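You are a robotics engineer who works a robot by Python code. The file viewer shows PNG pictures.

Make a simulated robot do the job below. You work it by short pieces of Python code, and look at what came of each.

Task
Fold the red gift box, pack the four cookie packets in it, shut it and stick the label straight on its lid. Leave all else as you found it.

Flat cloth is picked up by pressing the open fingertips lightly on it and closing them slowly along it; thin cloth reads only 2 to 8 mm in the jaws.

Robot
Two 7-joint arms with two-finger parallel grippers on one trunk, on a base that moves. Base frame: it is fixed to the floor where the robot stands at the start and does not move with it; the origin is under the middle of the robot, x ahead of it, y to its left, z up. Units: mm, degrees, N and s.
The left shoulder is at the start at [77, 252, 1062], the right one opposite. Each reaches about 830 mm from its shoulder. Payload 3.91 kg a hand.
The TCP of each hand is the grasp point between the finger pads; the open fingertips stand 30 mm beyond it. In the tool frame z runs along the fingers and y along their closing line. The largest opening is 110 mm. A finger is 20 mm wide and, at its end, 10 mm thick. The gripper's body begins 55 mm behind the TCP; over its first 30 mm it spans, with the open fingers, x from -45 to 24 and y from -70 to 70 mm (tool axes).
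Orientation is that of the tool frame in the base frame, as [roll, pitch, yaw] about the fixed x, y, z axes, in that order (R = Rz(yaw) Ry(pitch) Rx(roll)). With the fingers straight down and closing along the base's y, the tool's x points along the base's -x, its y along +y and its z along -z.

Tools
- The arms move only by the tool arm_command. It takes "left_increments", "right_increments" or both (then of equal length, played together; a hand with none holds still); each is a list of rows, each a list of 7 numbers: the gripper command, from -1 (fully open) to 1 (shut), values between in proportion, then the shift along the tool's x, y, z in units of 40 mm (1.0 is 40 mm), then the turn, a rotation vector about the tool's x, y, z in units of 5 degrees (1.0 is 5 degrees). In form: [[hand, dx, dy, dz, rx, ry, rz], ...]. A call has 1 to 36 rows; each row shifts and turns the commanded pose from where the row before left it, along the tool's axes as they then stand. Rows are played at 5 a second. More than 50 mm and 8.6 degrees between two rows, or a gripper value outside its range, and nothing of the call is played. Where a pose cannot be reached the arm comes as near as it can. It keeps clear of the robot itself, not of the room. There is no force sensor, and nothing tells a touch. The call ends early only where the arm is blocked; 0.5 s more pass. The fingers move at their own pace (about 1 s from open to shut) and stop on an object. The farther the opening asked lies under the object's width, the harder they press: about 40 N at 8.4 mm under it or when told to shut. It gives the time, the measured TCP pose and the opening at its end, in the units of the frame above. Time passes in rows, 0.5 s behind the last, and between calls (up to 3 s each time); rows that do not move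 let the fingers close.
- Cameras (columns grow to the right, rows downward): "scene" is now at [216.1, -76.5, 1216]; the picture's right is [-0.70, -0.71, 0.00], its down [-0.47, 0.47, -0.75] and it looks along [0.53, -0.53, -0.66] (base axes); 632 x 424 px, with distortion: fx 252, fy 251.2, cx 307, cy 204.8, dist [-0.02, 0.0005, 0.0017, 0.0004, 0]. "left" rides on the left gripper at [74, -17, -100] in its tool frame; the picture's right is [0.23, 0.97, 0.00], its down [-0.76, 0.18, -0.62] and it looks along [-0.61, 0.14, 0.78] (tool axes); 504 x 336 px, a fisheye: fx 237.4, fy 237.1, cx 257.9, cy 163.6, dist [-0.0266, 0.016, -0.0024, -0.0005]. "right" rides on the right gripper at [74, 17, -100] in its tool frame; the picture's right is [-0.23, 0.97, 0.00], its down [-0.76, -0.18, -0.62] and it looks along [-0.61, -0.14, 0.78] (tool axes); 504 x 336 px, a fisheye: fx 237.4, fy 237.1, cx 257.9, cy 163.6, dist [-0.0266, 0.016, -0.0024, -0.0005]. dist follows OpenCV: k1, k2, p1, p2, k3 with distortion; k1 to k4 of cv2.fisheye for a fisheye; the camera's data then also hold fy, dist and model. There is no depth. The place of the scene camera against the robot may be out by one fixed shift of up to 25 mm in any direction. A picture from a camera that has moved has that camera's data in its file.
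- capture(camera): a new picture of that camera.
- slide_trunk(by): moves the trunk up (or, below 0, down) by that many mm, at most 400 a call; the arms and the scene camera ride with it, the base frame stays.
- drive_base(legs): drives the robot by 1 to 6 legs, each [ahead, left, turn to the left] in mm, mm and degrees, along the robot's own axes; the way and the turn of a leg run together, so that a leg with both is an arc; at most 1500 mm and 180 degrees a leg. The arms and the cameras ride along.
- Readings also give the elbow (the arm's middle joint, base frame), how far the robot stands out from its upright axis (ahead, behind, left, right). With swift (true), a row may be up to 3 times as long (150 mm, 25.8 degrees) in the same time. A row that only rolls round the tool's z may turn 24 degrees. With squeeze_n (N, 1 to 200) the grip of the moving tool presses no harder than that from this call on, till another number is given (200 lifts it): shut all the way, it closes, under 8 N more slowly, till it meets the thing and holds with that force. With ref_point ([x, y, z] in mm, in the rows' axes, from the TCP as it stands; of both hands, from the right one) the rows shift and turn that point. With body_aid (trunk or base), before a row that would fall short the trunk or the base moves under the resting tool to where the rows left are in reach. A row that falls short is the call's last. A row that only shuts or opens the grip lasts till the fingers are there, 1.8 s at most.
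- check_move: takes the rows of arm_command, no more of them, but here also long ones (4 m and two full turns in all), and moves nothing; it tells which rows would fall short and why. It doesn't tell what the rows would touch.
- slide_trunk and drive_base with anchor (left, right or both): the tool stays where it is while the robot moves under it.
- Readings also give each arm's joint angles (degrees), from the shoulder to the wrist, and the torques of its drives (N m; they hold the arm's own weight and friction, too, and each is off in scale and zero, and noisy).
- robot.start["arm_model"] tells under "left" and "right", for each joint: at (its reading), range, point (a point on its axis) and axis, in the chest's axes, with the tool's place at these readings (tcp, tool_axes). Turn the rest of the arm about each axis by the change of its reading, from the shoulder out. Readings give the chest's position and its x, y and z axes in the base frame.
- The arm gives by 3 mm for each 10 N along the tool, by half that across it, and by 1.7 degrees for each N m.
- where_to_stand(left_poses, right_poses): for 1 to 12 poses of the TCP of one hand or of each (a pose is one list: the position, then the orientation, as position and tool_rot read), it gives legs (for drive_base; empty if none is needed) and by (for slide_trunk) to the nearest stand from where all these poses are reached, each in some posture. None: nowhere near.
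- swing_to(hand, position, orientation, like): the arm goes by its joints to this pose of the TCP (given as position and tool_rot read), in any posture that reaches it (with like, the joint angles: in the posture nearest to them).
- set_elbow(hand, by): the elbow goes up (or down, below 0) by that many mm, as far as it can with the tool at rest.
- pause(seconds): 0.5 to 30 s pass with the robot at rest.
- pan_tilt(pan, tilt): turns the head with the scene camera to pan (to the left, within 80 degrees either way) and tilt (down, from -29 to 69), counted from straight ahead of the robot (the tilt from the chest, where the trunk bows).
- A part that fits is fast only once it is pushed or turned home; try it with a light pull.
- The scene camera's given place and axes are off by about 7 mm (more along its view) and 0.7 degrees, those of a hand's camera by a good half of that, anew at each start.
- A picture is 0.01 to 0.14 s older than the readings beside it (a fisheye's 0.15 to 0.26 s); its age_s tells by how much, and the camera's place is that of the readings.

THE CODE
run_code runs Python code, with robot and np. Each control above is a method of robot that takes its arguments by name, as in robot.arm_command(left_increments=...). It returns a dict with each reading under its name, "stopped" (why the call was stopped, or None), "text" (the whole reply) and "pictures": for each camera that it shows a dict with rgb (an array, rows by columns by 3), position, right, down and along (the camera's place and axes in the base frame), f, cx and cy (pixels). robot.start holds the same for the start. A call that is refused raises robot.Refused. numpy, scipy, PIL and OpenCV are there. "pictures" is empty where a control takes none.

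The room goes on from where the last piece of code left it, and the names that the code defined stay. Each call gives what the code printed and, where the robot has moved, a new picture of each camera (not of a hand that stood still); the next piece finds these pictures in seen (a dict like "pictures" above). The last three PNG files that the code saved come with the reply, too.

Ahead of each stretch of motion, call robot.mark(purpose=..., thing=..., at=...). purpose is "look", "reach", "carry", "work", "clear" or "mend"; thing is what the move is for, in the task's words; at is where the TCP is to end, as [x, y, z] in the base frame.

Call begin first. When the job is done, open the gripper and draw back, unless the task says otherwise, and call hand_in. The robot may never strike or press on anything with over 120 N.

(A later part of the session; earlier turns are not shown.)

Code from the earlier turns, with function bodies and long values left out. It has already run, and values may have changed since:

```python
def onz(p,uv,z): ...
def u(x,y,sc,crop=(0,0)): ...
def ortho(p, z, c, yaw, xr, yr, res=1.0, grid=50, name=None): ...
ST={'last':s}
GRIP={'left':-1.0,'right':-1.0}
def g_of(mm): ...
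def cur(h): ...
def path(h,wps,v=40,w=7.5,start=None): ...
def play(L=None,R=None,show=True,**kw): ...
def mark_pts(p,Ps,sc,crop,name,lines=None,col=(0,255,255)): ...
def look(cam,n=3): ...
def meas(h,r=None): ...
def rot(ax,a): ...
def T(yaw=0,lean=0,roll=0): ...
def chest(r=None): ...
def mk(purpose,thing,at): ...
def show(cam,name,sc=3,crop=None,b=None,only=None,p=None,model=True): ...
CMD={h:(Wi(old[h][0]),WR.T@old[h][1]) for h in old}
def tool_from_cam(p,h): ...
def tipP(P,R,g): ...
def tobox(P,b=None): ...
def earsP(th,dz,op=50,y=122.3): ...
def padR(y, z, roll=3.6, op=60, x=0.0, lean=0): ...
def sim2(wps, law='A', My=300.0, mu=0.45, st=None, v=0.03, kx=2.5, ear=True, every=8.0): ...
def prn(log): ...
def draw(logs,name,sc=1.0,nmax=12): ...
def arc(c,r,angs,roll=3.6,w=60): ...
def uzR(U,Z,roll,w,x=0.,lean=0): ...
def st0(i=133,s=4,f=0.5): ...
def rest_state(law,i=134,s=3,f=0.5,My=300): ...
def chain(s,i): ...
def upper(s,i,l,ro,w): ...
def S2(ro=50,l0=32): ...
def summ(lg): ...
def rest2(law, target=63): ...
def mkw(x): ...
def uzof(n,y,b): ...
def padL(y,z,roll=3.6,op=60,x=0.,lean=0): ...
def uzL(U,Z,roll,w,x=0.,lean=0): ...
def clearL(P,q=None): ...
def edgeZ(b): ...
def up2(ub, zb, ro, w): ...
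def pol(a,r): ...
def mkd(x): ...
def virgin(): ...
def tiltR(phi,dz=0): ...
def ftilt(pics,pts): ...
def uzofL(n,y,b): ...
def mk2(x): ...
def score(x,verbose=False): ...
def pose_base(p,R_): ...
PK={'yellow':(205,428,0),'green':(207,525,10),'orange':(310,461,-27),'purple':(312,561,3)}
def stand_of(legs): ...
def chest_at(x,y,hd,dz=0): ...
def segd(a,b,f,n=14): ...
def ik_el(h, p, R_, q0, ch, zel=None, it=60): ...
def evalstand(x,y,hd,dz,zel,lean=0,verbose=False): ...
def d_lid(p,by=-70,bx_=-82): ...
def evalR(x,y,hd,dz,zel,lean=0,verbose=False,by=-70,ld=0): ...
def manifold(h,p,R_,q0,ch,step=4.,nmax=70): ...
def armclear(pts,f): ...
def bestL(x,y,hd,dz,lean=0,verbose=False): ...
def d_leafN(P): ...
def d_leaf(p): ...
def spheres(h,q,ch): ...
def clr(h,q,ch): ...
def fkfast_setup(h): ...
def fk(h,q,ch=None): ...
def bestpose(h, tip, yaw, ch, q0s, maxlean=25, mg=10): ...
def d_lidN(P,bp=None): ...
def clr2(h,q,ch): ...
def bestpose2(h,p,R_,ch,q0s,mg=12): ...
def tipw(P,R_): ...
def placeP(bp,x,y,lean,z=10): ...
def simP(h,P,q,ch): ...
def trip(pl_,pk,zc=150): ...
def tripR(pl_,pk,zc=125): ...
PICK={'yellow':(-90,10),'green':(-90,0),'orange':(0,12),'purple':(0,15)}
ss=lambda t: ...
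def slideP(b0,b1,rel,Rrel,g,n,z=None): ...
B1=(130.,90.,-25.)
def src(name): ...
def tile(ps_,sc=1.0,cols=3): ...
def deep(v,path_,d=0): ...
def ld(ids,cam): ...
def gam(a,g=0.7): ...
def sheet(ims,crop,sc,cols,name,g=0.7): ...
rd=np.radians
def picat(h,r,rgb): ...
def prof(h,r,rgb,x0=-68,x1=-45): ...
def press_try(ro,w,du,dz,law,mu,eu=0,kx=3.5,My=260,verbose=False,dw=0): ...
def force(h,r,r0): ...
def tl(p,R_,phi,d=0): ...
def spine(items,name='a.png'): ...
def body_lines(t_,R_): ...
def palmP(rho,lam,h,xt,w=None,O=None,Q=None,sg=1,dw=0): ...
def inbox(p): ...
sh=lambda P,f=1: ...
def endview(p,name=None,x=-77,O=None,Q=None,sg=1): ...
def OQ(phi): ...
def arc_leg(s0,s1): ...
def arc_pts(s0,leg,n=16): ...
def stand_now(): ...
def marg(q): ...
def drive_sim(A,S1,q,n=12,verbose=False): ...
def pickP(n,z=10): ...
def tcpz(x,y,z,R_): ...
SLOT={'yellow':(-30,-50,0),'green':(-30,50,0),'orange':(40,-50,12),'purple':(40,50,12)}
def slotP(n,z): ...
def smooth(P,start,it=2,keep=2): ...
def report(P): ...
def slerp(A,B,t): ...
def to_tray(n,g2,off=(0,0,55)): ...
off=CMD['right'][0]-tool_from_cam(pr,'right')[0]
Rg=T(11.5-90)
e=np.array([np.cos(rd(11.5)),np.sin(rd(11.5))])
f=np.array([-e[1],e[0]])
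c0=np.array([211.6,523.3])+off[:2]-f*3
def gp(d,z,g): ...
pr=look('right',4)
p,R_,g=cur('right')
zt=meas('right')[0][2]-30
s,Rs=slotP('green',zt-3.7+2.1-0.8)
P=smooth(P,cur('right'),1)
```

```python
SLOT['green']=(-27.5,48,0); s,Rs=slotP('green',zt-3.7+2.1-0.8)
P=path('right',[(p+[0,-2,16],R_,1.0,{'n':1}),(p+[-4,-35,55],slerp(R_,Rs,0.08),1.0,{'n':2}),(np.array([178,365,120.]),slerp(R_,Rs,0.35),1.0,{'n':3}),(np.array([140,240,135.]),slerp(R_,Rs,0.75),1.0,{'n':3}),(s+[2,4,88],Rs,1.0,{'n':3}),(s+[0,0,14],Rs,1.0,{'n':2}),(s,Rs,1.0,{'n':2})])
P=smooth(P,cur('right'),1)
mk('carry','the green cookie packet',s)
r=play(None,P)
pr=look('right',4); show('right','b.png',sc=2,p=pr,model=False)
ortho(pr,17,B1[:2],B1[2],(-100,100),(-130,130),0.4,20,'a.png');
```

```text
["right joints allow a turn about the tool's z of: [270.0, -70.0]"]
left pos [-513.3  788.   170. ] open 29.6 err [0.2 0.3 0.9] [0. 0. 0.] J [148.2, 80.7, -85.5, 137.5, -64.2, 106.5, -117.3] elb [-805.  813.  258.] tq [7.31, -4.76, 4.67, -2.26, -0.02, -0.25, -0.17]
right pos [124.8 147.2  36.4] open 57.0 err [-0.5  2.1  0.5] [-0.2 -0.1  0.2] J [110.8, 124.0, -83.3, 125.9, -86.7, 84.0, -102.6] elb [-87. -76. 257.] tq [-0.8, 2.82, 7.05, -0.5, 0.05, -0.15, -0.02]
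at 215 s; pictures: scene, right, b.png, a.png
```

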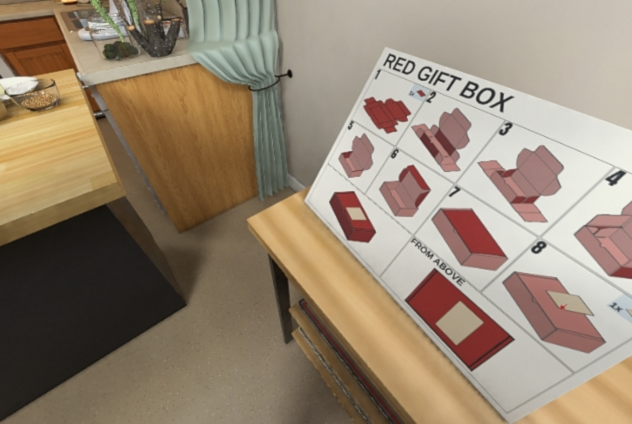

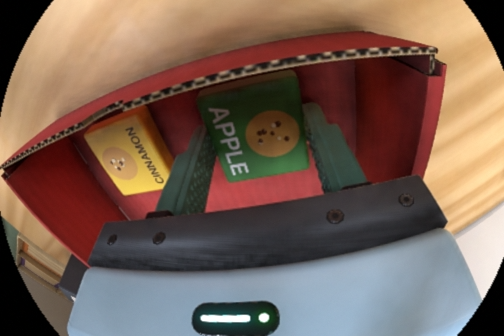

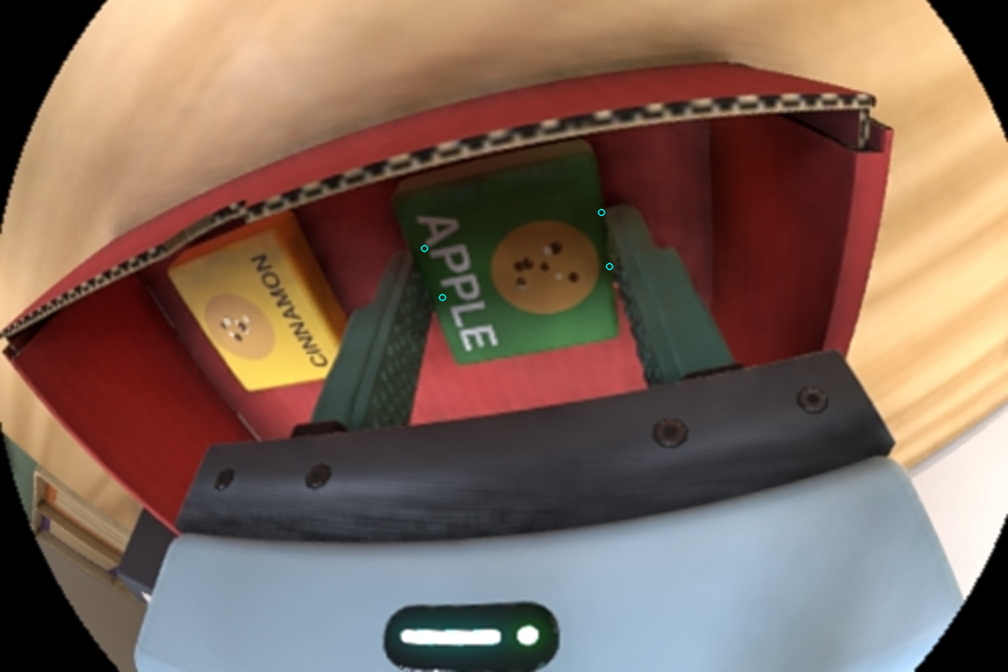

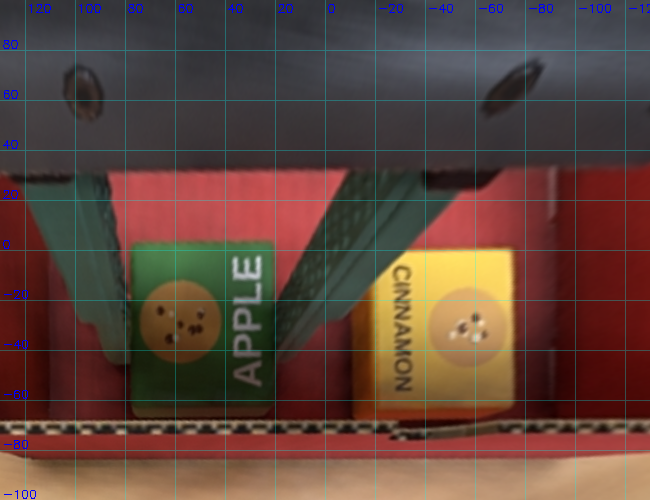

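```python
PK['orange']=(310,458,-25); PICK['orange']=(0,12)
def to_tray(n,g2,way,off=(0,0,55),rel=14):
    p,R_,g=cur('right'); pk,Rk=pickP(n); go=g_of(ST['last']['right_opening']+rel)
    P=path('right',[(p,R_,go,{'n':1}),(p-R_[:,2]*14,R_,go,{'n':1}),(p-R_[:,2]*52,R_,go,{'n':1}),(p-R_[:,2]*88+[0,6,0],slerp(R_,Rk,0.05),go,{'n':1})])
    P+=path('right',[(np.array(w,float),slerp(R_,Rk,t),g2) for w,t in way]+[(pk+[-14,-28,off[2]+14],Rk,g2),(pk+off,Rk,g2,{'n':1})],start=P[-1],v=44)
    P=[(q[0],q[1],go if i<5 else g2) for i,q in enumerate(P)]
    return P[:2]+smooth(P[2:],P[1],1,keep=2)
P=to_tray('orange',g_of(84),[((185,290,130),0.6)]); report(P); print([np.round(np.r_[tobox(q[0])[:2],q[0][2]-30]) for q in P])
```

```text
14 clr [62. 49. 55.] err 0.0 every row is in reach
[array([-28.,  48.,   6.]), array([-28.,  48.,  20.]), array([-28.,  48.,  58.]), array([-30.,  62.,  85.]), array([-31.,  91.,  95.]), array([-32., 129.,  97.]), array([-34., 167.,  98.]), array([-33., 204.,  98.]), array([-27., 239.,  94.]), array([-20., 274.,  88.]), array([-13., 309.,  82.]), array([ -5., 344.,  76.]), array([  2., 378.,  71.]), array([  3., 410.,  57.])]
at 215 s; pictures: scene
```

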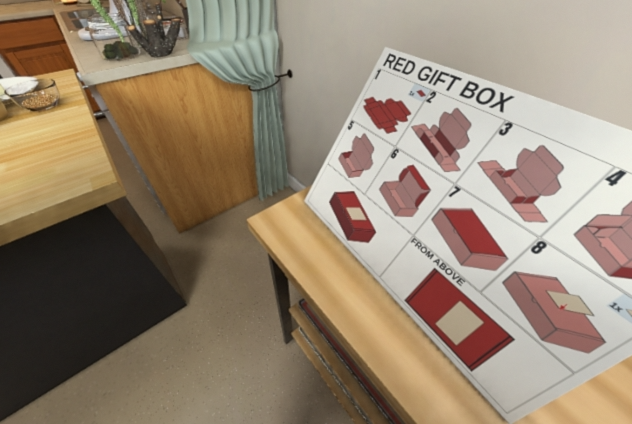

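```python
for i,dz in((3,8),(4,7),(5,5),(6,2)): P[i]=(P[i][0]+[0,-3*(i==3),dz],P[i][1],P[i][2])
mk('reach','the orange cookie packet',pickP('orange')[0])
r=play(None,P)
pr=look('right',6); show('right','b.png',sc=2,p=pr,model=False); PT3=pr
ortho(pr,18.7,(0,0),0,(220,400),(380,620),0.25,20,'a.png');
```

```text
["right joints allow a turn about the tool's z of: [270.0, -80.0]"]
left pos [-513.2  787.9  169.7] open 29.6 err [0.2 0.2 0.6] [0. 0. 0.] J [147.7, 80.9, -85.9, 137.8, -64.7, 106.1, -117.5] elb [-804.  811.  262.] tq [7.97, -3.63, 5.34, -2.51, 0.2, -0.14, -0.16]
right pos [304.7 461.4  85.4] open 84.3 err [-1.1  1.4 -1.1] [-0.2 -0.2  0.2] J [111.3, 57.1, -64.2, 75.4, -112.8, 104.6, -92.2] elb [121. 219. 199.] tq [17.53, 1.65, 7.06, 1.51, -0.22, -0.01, 0.02]
at 219 s; pictures: scene, right, b.png, a.png
```

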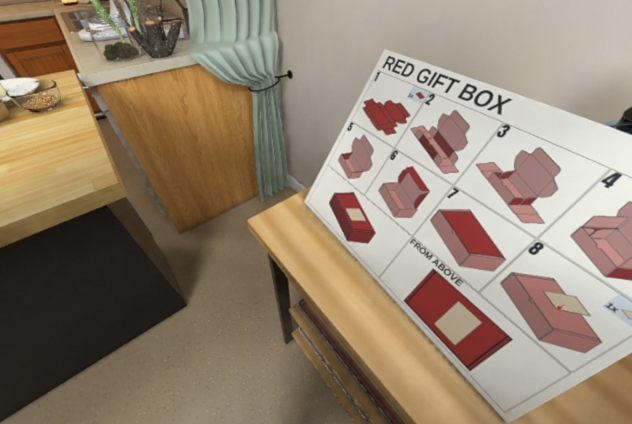

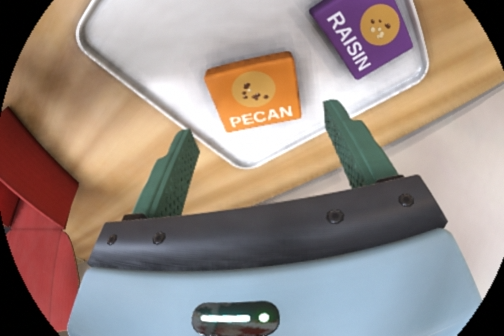

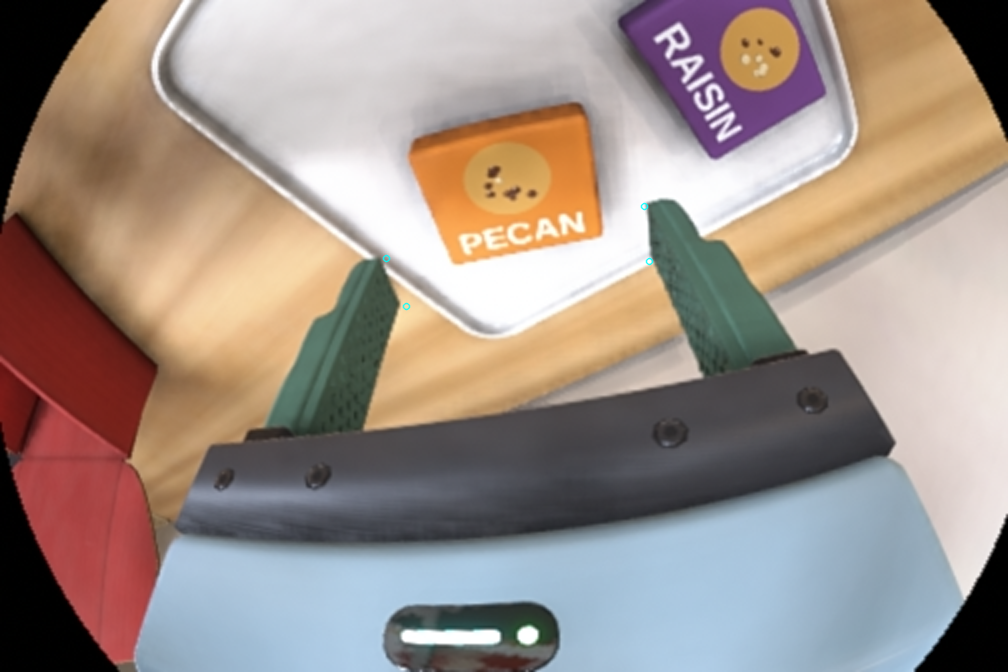

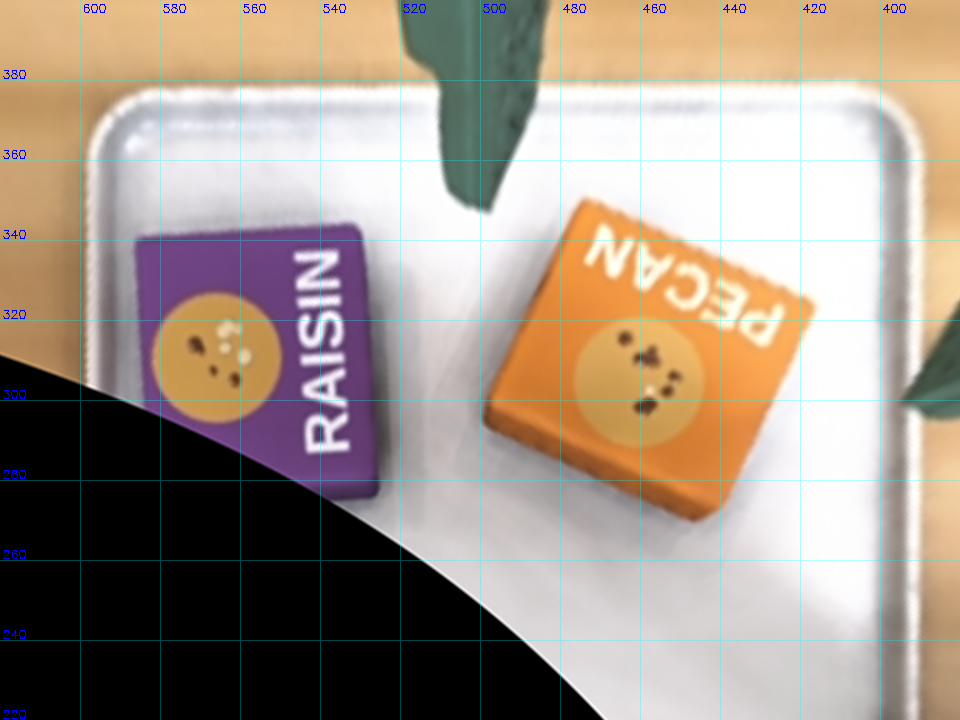

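```python
for n in ['to_tray','slotP','pickP','smooth','slerp','report','tcpz','path','play','check','tool_from_cam','slideP','arc_leg','stand_now','mk','brief','upd']:
    try:
        print(src(n))
    except Exception as e:
        print(n,'ERR',e)
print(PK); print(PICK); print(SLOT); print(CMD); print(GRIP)
```

```text
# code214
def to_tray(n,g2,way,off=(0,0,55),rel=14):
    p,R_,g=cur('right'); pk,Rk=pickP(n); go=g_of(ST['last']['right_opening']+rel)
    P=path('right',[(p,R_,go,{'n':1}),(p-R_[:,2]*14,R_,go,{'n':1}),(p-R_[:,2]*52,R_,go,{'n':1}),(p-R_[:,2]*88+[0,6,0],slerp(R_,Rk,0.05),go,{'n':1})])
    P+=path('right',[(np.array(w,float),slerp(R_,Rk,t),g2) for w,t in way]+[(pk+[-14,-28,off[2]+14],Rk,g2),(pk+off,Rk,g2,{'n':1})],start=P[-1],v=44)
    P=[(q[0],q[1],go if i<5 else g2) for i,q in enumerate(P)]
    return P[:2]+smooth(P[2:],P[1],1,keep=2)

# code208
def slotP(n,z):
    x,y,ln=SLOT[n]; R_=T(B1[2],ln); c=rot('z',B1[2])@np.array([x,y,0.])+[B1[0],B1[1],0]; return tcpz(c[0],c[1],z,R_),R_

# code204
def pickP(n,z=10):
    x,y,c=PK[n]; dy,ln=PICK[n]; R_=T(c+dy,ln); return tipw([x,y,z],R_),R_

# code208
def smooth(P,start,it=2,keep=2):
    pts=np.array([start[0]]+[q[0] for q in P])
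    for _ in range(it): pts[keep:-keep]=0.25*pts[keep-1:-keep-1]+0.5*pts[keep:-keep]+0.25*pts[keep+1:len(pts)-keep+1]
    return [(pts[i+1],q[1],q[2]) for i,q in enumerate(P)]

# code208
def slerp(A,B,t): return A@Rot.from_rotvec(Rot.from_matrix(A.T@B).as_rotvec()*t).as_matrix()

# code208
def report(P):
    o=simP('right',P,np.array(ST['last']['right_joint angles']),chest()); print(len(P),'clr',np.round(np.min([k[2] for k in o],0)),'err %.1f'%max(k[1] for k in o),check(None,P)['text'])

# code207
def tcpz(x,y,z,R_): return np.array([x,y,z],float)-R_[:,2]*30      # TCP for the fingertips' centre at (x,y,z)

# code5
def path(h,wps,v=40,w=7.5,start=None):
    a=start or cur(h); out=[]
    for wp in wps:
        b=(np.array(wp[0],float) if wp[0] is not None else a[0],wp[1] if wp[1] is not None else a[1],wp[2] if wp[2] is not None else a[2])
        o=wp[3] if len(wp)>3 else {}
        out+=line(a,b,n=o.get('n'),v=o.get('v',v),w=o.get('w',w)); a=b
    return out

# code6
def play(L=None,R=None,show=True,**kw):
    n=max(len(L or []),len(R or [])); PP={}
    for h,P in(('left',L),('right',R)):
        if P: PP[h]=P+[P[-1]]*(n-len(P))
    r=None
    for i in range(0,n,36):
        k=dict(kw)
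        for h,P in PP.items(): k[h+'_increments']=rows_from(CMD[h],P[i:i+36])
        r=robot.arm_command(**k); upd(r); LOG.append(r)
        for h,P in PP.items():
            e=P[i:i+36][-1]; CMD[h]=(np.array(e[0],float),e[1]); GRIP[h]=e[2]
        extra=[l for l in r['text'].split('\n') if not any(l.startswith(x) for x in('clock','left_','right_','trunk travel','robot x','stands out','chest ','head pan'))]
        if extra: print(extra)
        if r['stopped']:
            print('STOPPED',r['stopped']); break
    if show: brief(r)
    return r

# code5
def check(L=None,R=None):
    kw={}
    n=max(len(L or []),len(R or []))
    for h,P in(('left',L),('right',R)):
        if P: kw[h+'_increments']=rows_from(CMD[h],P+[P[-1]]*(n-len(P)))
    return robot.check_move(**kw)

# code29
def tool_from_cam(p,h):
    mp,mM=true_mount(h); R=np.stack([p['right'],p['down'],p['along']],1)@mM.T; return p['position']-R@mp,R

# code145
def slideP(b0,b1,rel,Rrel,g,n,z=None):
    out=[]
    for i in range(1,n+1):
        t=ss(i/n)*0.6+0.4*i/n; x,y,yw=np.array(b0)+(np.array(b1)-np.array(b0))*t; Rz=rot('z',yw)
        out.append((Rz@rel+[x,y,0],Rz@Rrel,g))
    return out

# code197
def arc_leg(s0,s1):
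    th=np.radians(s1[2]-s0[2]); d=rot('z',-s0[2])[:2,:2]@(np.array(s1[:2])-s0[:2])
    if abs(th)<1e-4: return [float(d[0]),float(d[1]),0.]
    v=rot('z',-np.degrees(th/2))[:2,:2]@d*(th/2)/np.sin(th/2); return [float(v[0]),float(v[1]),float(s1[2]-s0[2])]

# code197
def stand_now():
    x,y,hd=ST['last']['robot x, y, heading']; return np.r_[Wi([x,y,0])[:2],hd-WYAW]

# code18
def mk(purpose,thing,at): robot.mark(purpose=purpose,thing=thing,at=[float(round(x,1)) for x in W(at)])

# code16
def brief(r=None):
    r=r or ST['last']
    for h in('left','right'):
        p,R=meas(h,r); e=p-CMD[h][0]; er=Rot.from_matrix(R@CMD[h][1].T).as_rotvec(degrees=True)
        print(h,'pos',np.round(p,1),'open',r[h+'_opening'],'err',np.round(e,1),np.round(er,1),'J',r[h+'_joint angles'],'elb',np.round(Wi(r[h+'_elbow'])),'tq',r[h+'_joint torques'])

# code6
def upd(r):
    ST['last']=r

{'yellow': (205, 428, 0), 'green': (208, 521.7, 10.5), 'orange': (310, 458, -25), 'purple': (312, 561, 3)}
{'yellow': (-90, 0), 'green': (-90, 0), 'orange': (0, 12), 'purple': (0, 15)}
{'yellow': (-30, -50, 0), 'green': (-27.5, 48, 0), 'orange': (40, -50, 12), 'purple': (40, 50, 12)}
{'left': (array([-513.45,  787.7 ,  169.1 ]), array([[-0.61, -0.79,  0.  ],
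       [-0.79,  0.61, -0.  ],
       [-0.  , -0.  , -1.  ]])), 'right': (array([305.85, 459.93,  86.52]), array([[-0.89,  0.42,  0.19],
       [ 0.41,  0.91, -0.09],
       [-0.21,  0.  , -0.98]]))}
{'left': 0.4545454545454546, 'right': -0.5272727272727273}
at 219 s; pictures: none, as the robot has not moved
```

```python
for n in ['show','ortho','look','u','simP','T','tips','fit','force','mark_pts']:
    try: print(src(n))
    except Exception as e: print(n,'ERR',e)
pr=look('right',1) if False else pr
print(tool_from_cam(pr,'right')[0], meas('right')[0], CMD['right'][0])
from PIL import Image
Image.fromarray(np.clip(pr['rgb'],0,255).astype(np.uint8)).resize((1260,840),Image.LANCZOS).save('a.png')
```

```text
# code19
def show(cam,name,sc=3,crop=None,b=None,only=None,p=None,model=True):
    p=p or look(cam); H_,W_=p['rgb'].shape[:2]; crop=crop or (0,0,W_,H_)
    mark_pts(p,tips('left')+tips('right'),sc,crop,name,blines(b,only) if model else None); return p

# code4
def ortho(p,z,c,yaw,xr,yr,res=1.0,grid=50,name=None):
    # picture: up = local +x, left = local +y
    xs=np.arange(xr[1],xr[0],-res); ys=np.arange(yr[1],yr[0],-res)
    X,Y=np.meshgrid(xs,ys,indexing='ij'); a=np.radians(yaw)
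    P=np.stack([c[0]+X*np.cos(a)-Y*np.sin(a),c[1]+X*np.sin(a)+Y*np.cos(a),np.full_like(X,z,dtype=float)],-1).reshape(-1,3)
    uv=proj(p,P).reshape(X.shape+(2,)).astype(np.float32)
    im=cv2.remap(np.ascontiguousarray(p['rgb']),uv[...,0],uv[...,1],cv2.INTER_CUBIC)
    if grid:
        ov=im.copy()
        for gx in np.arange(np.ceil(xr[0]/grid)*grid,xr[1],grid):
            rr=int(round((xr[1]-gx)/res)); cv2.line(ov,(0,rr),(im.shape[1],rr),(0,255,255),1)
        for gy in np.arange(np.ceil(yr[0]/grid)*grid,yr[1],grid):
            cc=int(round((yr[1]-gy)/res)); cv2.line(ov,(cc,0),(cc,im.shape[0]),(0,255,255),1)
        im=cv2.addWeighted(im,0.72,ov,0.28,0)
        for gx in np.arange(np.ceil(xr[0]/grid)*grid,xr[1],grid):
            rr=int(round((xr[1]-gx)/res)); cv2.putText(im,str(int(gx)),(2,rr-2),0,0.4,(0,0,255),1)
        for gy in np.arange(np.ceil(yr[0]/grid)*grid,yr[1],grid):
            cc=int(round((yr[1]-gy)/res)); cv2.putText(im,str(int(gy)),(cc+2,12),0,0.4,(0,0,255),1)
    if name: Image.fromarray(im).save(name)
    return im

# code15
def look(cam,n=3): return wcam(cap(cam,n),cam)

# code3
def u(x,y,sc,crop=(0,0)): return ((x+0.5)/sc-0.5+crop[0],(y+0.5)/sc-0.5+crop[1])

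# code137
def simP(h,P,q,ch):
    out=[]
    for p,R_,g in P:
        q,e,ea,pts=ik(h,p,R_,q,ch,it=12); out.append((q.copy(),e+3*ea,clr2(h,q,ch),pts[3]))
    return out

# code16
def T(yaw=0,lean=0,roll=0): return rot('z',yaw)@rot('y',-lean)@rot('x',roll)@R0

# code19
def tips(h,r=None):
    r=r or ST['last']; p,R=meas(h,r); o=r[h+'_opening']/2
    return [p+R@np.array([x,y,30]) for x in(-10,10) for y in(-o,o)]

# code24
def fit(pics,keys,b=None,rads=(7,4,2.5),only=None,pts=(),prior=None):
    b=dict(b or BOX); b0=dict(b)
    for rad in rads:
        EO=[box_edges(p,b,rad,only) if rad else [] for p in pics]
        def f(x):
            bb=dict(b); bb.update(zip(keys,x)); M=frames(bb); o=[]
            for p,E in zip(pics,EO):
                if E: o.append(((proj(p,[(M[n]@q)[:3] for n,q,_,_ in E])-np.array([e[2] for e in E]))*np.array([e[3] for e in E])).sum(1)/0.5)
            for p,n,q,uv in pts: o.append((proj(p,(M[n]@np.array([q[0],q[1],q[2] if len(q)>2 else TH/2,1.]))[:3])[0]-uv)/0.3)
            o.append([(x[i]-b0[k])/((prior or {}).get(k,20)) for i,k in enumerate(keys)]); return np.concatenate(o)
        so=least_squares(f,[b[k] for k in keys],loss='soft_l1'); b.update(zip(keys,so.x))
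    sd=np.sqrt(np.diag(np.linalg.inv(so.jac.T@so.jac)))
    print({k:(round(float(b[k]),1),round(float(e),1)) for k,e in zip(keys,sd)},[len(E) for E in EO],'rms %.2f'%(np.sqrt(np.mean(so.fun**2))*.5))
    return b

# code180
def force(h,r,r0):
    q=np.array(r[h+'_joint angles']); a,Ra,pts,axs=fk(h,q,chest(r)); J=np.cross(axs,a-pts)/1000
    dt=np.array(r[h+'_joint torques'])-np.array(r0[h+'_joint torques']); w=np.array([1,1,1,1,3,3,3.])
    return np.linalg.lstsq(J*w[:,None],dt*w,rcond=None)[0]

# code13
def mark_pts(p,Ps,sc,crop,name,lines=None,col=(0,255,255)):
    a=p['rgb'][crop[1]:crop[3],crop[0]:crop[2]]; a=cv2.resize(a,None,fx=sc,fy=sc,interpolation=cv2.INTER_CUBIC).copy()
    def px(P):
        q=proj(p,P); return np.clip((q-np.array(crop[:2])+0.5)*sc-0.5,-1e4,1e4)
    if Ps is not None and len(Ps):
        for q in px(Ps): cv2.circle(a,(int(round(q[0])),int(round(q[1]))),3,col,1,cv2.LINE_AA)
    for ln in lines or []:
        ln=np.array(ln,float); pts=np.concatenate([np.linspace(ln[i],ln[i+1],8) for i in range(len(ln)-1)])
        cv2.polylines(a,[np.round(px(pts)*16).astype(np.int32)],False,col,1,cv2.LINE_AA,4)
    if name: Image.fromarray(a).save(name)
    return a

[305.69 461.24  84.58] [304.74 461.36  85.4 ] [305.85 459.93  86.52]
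at 219 s; pictures: a.png
```

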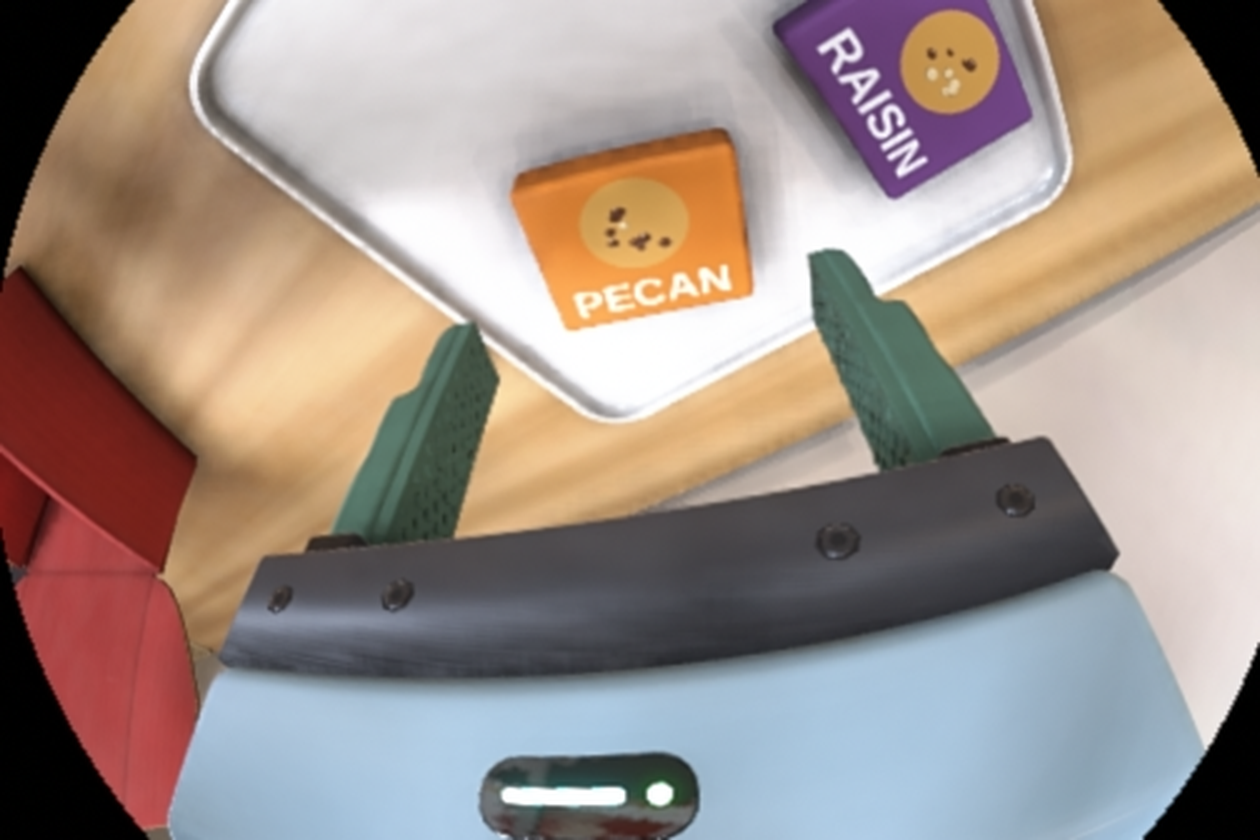

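```python
for uv in [(300,200),(450,315),(560,395),(700,380),(900,280),(1060,185),(1050,60)]:
    print(uv,np.round(onz(pr,u(*uv,2.5),11),1))
R_=T(-25,12); c=np.array([311.7,457,9.5])
ls=[]
for s in(-1,1):
    ls.append([c+R_@np.array([x,s*y,0]) for x,y in[(-10,40),(10,40),(10,50),(-10,50),(-10,40)]])
print(np.round(ls,1))
mark_pts(pr,[],2.5,(0,0,504,336),'a.png',ls,(0,0,255));
```

```text
(300, 200) [226.2 385.   11. ]
(450, 315) [295.1 384.2  11. ]
(560, 395) [353.3 384.4  11. ]
(700, 380) [382.7 433.1  11. ]
(900, 280) [384.5 521.1  11. ]
(1060, 185) [379.  594.4  11. ]
(1050, 60) [329.4 602.6  11. ]
[[[303.7 416.6  11.6]
  [285.9 424.9   7.4]
  [281.7 415.8   7.4]
  [299.4 407.6  11.6]
  [303.7 416.6  11.6]]

 [[337.5 489.1  11.6]
  [319.7 497.4   7.4]
  [324.  506.4   7.4]
  [341.7 498.2  11.6]
  [337.5 489.1  11.6]]]
at 219 s; pictures: a.png
```

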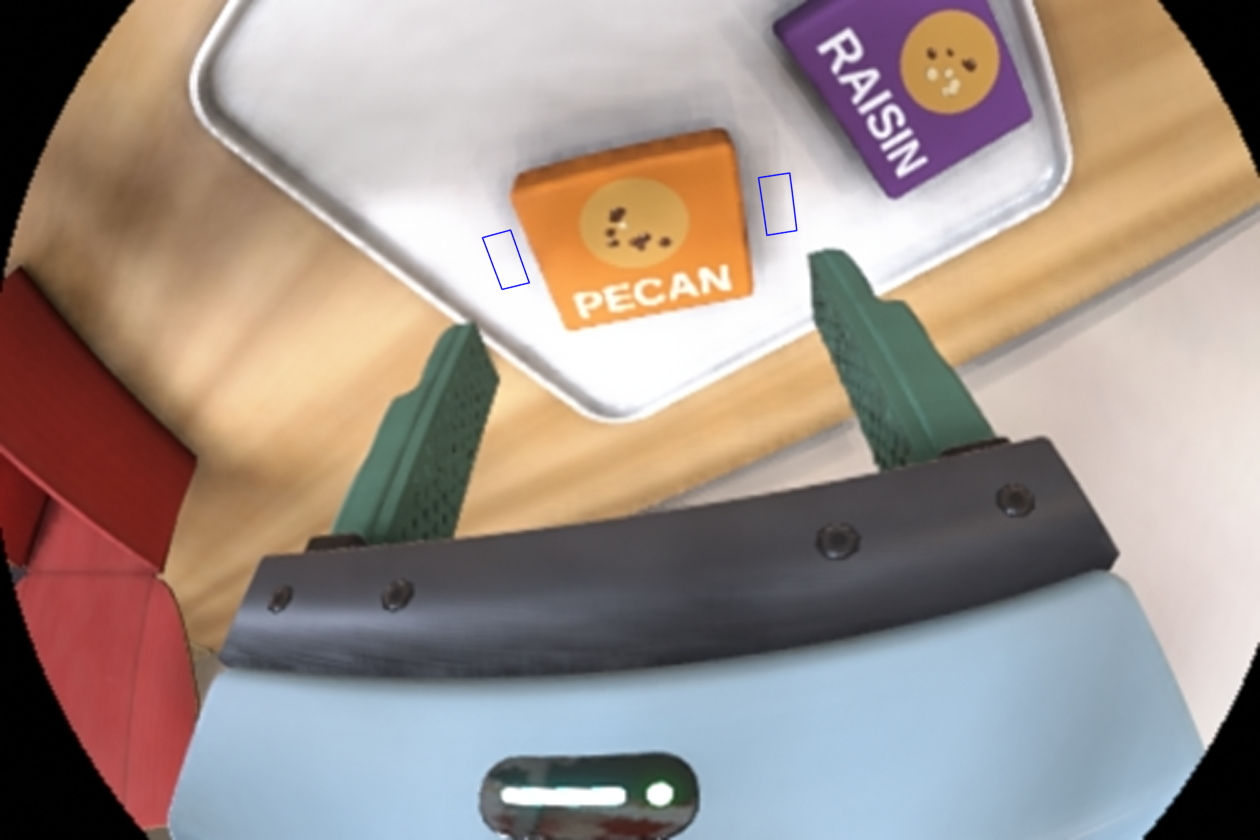

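```python
R_=T(-25,12); cor=CMD['right'][0]-tool_from_cam(pr,'right')[0]; print(cor)
pk=tcpz(311.7,457,9.0,R_)+cor*[1,1,0.8]; g=GRIP['right']
P=path('right',[(pk+[0,0,14],R_,g,{'n':1}),(pk,R_,g,{'n':1}),(pk,R_,g,{'n':1})])+[(pk,R_,1.0)]*3
report(P)
mk('reach','orange cookie packet',pk)
r=play(None,P,squeeze_n=10)
pr=look('right'); print(tool_from_cam(pr,'right')[0], pk)
show('right','a.png',2.5,p=pr,model=False);
```

```text
[ 0.16 -1.3   1.94]
6 clr [ 93.  75. 167.] err 0.0 every row is in reach
["right joints allow a turn about the tool's z of: [270.0, -80.0]"]
left pos [-513.3  788.   169.6] open 29.6 err [0.2 0.3 0.5] [0. 0. 0.] J [147.7, 80.9, -85.9, 137.8, -64.7, 106.1, -117.5] elb [-804.  811.  262.] tq [7.8, -4.24, 5.71, -2.03, 0.11, -0.17, -0.09]
right pos [304.7 460.6  41.1] open 65.4 err [-1.5  2.3  1.2] [-0.3 -0.3  0.2] J [106.4, 58.0, -65.0, 76.8, -113.4, 99.4, -90.6] elb [119. 210. 183.] tq [16.94, 3.14, 7.38, 1.14, -0.25, -0.08, -0.04]
[303.85 460.35  40.23] [306.21 458.33  39.9 ]
at 222 s; pictures: scene, right, a.png
```

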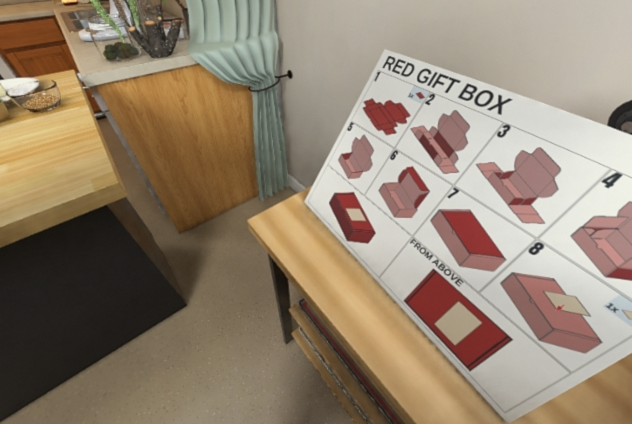

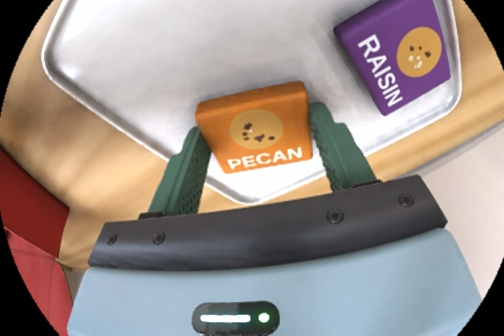

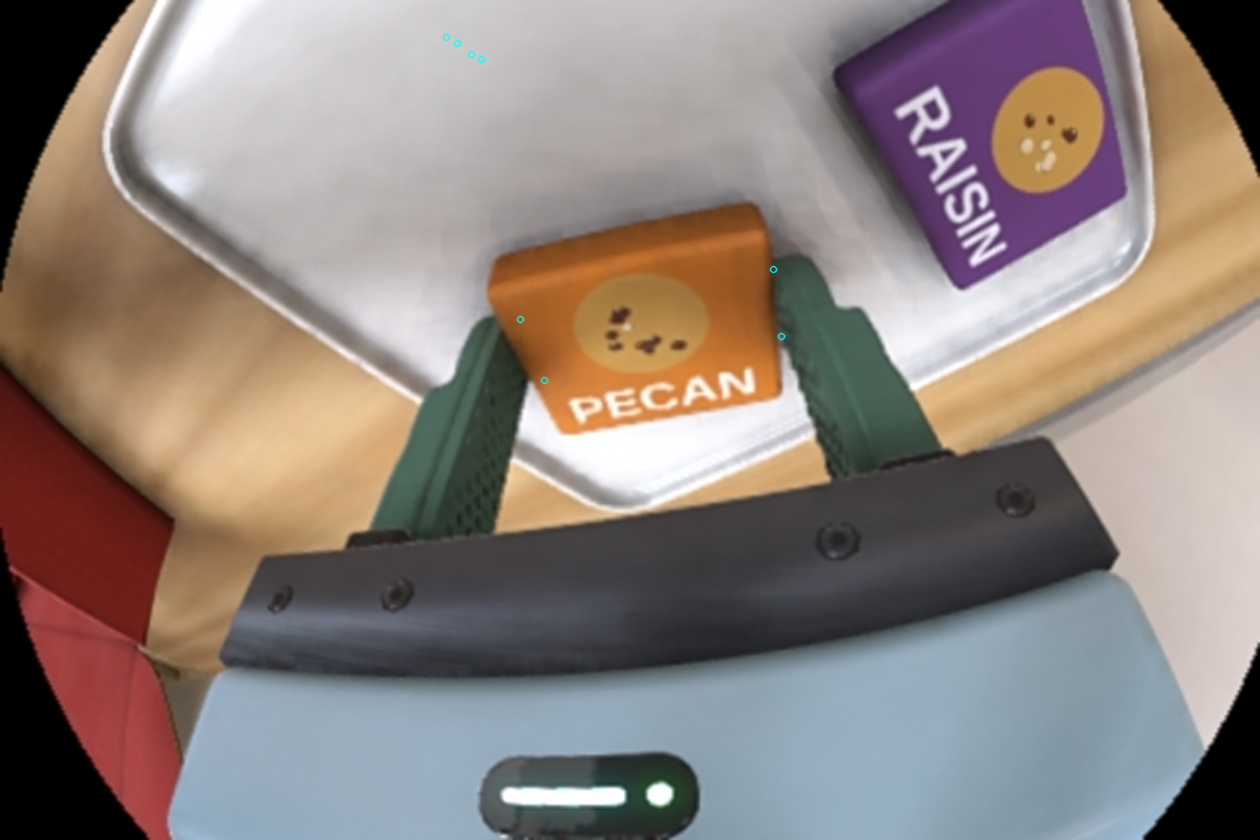

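```python
cs=[onz(pr,u(*q,2.5),18.7) for q in [(493,290),(770,233),(782,398),(563,434)]]; print(np.round(cs,1),np.mean(cs,0))
def bw(x,y,z,b=None):
    b=b or B1; return rot('z',b[2])@np.array([x,y,z],float)+[b[0],b[1],0]
p,R_,g=cur('right'); ps,Rs=slotP('orange',8.4)
way=[p+[0,0,22],bw(4,392,102),bw(6,345,138),bw(10,250,148),bw(14,90,148),bw(18,10,138),bw(24,-40,108),ps+[0,0,30]-bw(3,0,0)+bw(0,0,0),ps+[0,0,8],ps]
P=path('right',[(w,Rs,1.0) for w in way[:-2]],v=44); P=smooth(P,(p,R_,g),1,keep=2)+[(way[-2],Rs,1.0),(ps,Rs,1.0)]
report(P)
mk('carry','orange cookie packet',ps)
r=play(None,P)
pr=look('right'); print(tool_from_cam(pr,'right')[0], ps)
show('right','a.png',2.5,p=pr,model=False);
```

```text
[[272.4 440.4  18.7]
 [299.  497.9  18.7]
 [350.8 473.6  18.7]
 [322.9 415.2  18.7]] [311.26 456.77  18.7 ]
18 clr [95. 32.  7.] err 0.0 every row is in reach
["right joints allow a turn about the tool's z of: [300.0, -50.0]"]
left pos [-513.2  787.9  169.6] open 29.6 err [0.2 0.2 0.5] [0. 0. 0.] J [147.6, 80.9, -85.9, 137.8, -64.8, 106.0, -117.5] elb [-804.  811.  262.] tq [8.23, -4.15, 5.4, -2.2, 0.16, -0.16, -0.19]
right pos [138.9  31.6  40. ] open 65.4 err [-0.5  1.2  2.3] [-0.2 -0.4  0.4] J [119.9, 138.2, -89.6, 122.3, -100.0, 82.1, -119.6] elb [-169. -103.  232.] tq [-4.86, 1.04, 7.89, -0.16, -0.26, -0.18, -0.02]
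[139.27  32.91  38.89] [139.47  30.42  37.74]
at 226 s; pictures: scene, right, a.png
```

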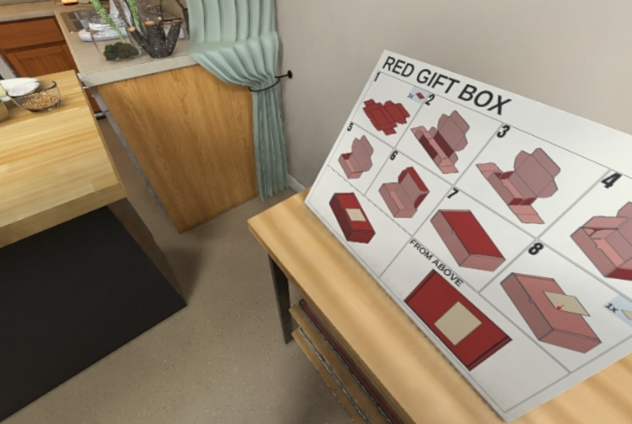

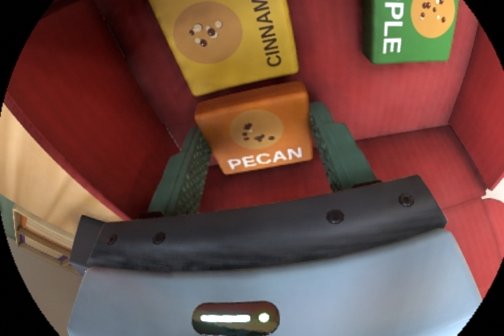

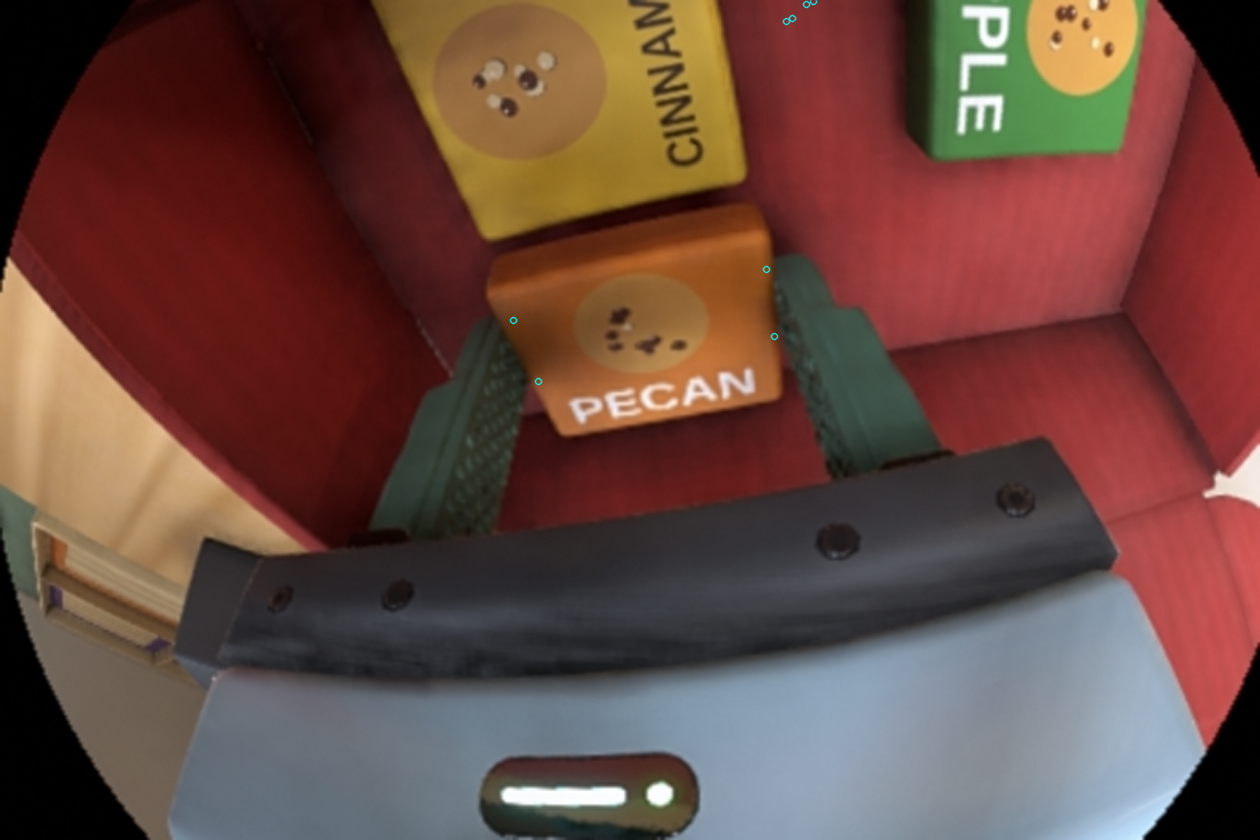

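```python
PK['purple']=(311.5,559,3.5)
for pk_ in [(0,12),(-90,0),(-90,5)]:
    PICK['purple']=pk_
    P=to_tray('purple',g_of(84),[(bw(16,20,150),0.15),(bw(8,200,156),0.45),(bw(-10,380,150),0.8)])
    pk,Rk=pickP('purple',9); P2=P+[(pk+[0,0,20],Rk,0),(pk,Rk,0)]
    print(pk_,np.round(pk)); report(P2[-36:] if len(P2)<=36 else P)
    o=simP('right',P2,np.array(ST['last']['right_joint angles']),chest()); print(np.round(o[-1][0]),np.round(o[-3][0]))
```

```text
(0, 12) [307. 559.  31.]
22 clr [36. 32.  7.] err 0.0 every row is in reach
[ 111.   45.  -69.   62. -114.   92. -119.] [ 116.   44.  -69.   61. -113.   97. -120.]
(-90, 0) [312. 559.  31.]
22 clr [ 4. 32.  7.] err 6.7 every row is in reach
[ 115.   38.  -73.   43. -103.   95.  -40.] [ 121.   38.  -73.   42. -103.  100.  -40.]
(-90, 5) [311. 561.  31.]
22 clr [-16.  32.   7.] err 16.7 every row is in reach
[ 119.   34.  -81.   37. -101.   96.  -41.] [ 124.   33.  -81.   35. -101.  101.  -42.]
at 226 s; pictures: scene
```

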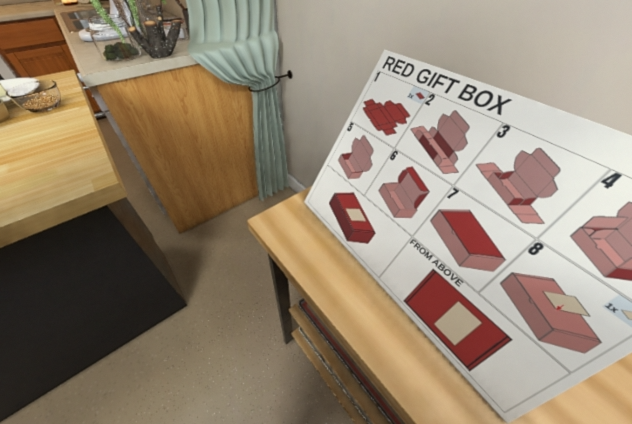

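```python
PICK['purple']=(0,12)
P=to_tray('purple',g_of(78),[(bw(16,20,150),0.15),(bw(8,200,156),0.45),(bw(-10,380,148),0.8)],off=(0,2,50))
report(P)
mk('clear','orange cookie packet',P[3][0])
r=play(None,P[:4],show=False) if False else None
mk('reach','purple cookie packet',P[-1][0])
r=play(None,P)
pr=look('right'); print(tool_from_cam(pr,'right')[0], CMD['right'][0])
show('right','a.png',2.5,p=pr,model=False);
```

```text
20 clr [35. 32.  7.] err 0.0 every row is in reach
["right joints allow a turn about the tool's z of: [310.0, -50.0]"]
left pos [-513.2  787.7  169.8] open 29.6 err [ 0.2 -0.   0.7] [0. 0. 0.] J [147.4, 81.0, -86.1, 137.9, -65.1, 105.9, -117.6] elb [-805.  812.  262.] tq [7.78, -4.61, 5.28, -2.17, 0.12, -0.15, -0.19]
right pos [303.6 562.9  81.2] open 78.4 err [-3.4  2.2 -0.3] [ 0.  -0.3  0.4] J [112.5, 42.8, -62.5, 61.7, -117.5, 98.8, -120.6] elb [114. 299. 195.] tq [19.73, 1.5, 6.49, 2.0, -0.14, -0.29, 0.0]
[304.35 561.56  81.13] [306.93 560.72  81.52]
at 231 s; pictures: scene, right, a.png
```

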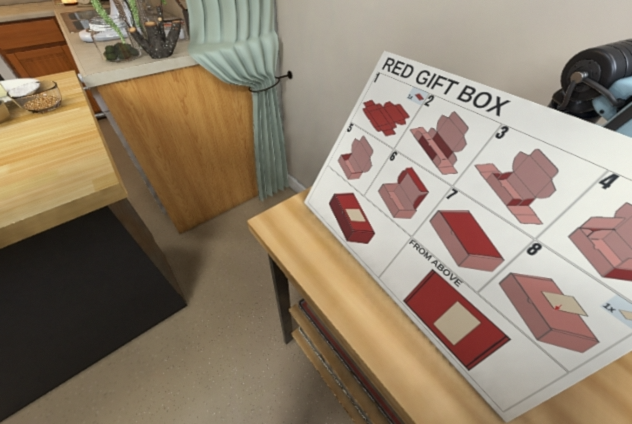

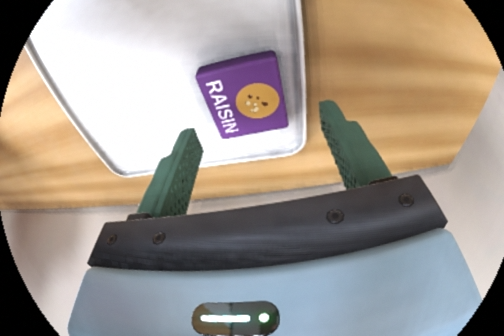

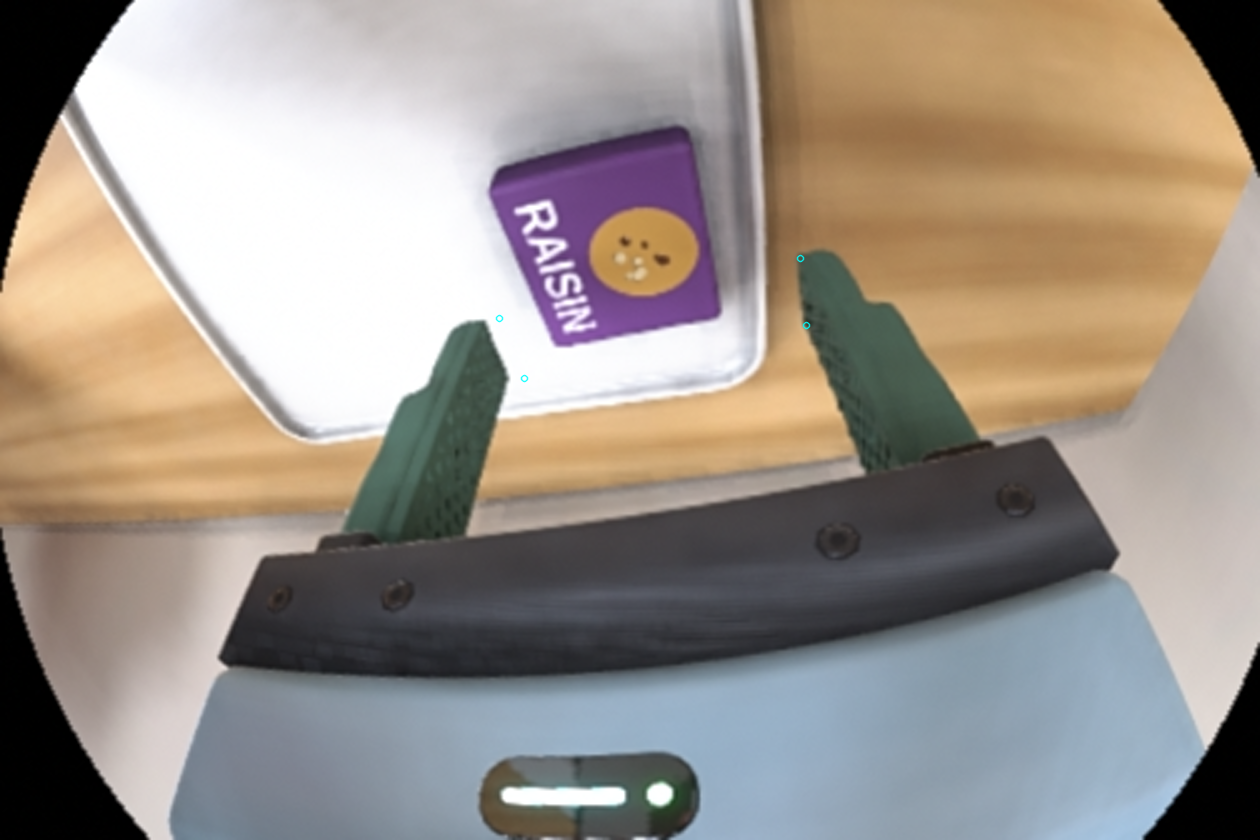

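```python
cs=np.array([onz(pr,u(*q,2.5),18.7) for q in [(490,188),(694,143),(721,316),(556,347)]]); print(np.round(cs,1),np.mean(cs,0))
for uv,z in [((752,100),11),((758,200),11),((762,300),11),((742,100),9),((745,200),9),((725,100),4),((728,180),4)]: print(uv,np.round(onz(pr,u(*uv,2.5),z),1))
ortho(pr,11,(0,0),0,(240,400),(500,640),0.2,20,'a.png');
pt,Rt=tool_from_cam(pr,'right'); o=ST['last']['right_opening']/2
mark_pts(pr,[pt+Rt@np.array([x,y,30]) for x in(-10,10) for y in(-o,o)],5,(170,70,370,200),'b.png');
```

```text
[[280.5 523.3  18.7]
 [277.9 580.7  18.7]
 [342.3 583.4  18.7]
 [345.6 526.   18.7]] [311.58 553.34  18.7 ]
(752, 100) [270.  598.4  11. ]
(758, 200) [303.4 598.5  11. ]
(762, 300) [344.3 598.8  11. ]
(742, 100) [270.5 596.    9. ]
(745, 200) [304.1 594.8   9. ]
(725, 100) [272.  591.9   4. ]
(728, 180) [299.1 590.7   4. ]
at 231 s; pictures: a.png, b.png
```

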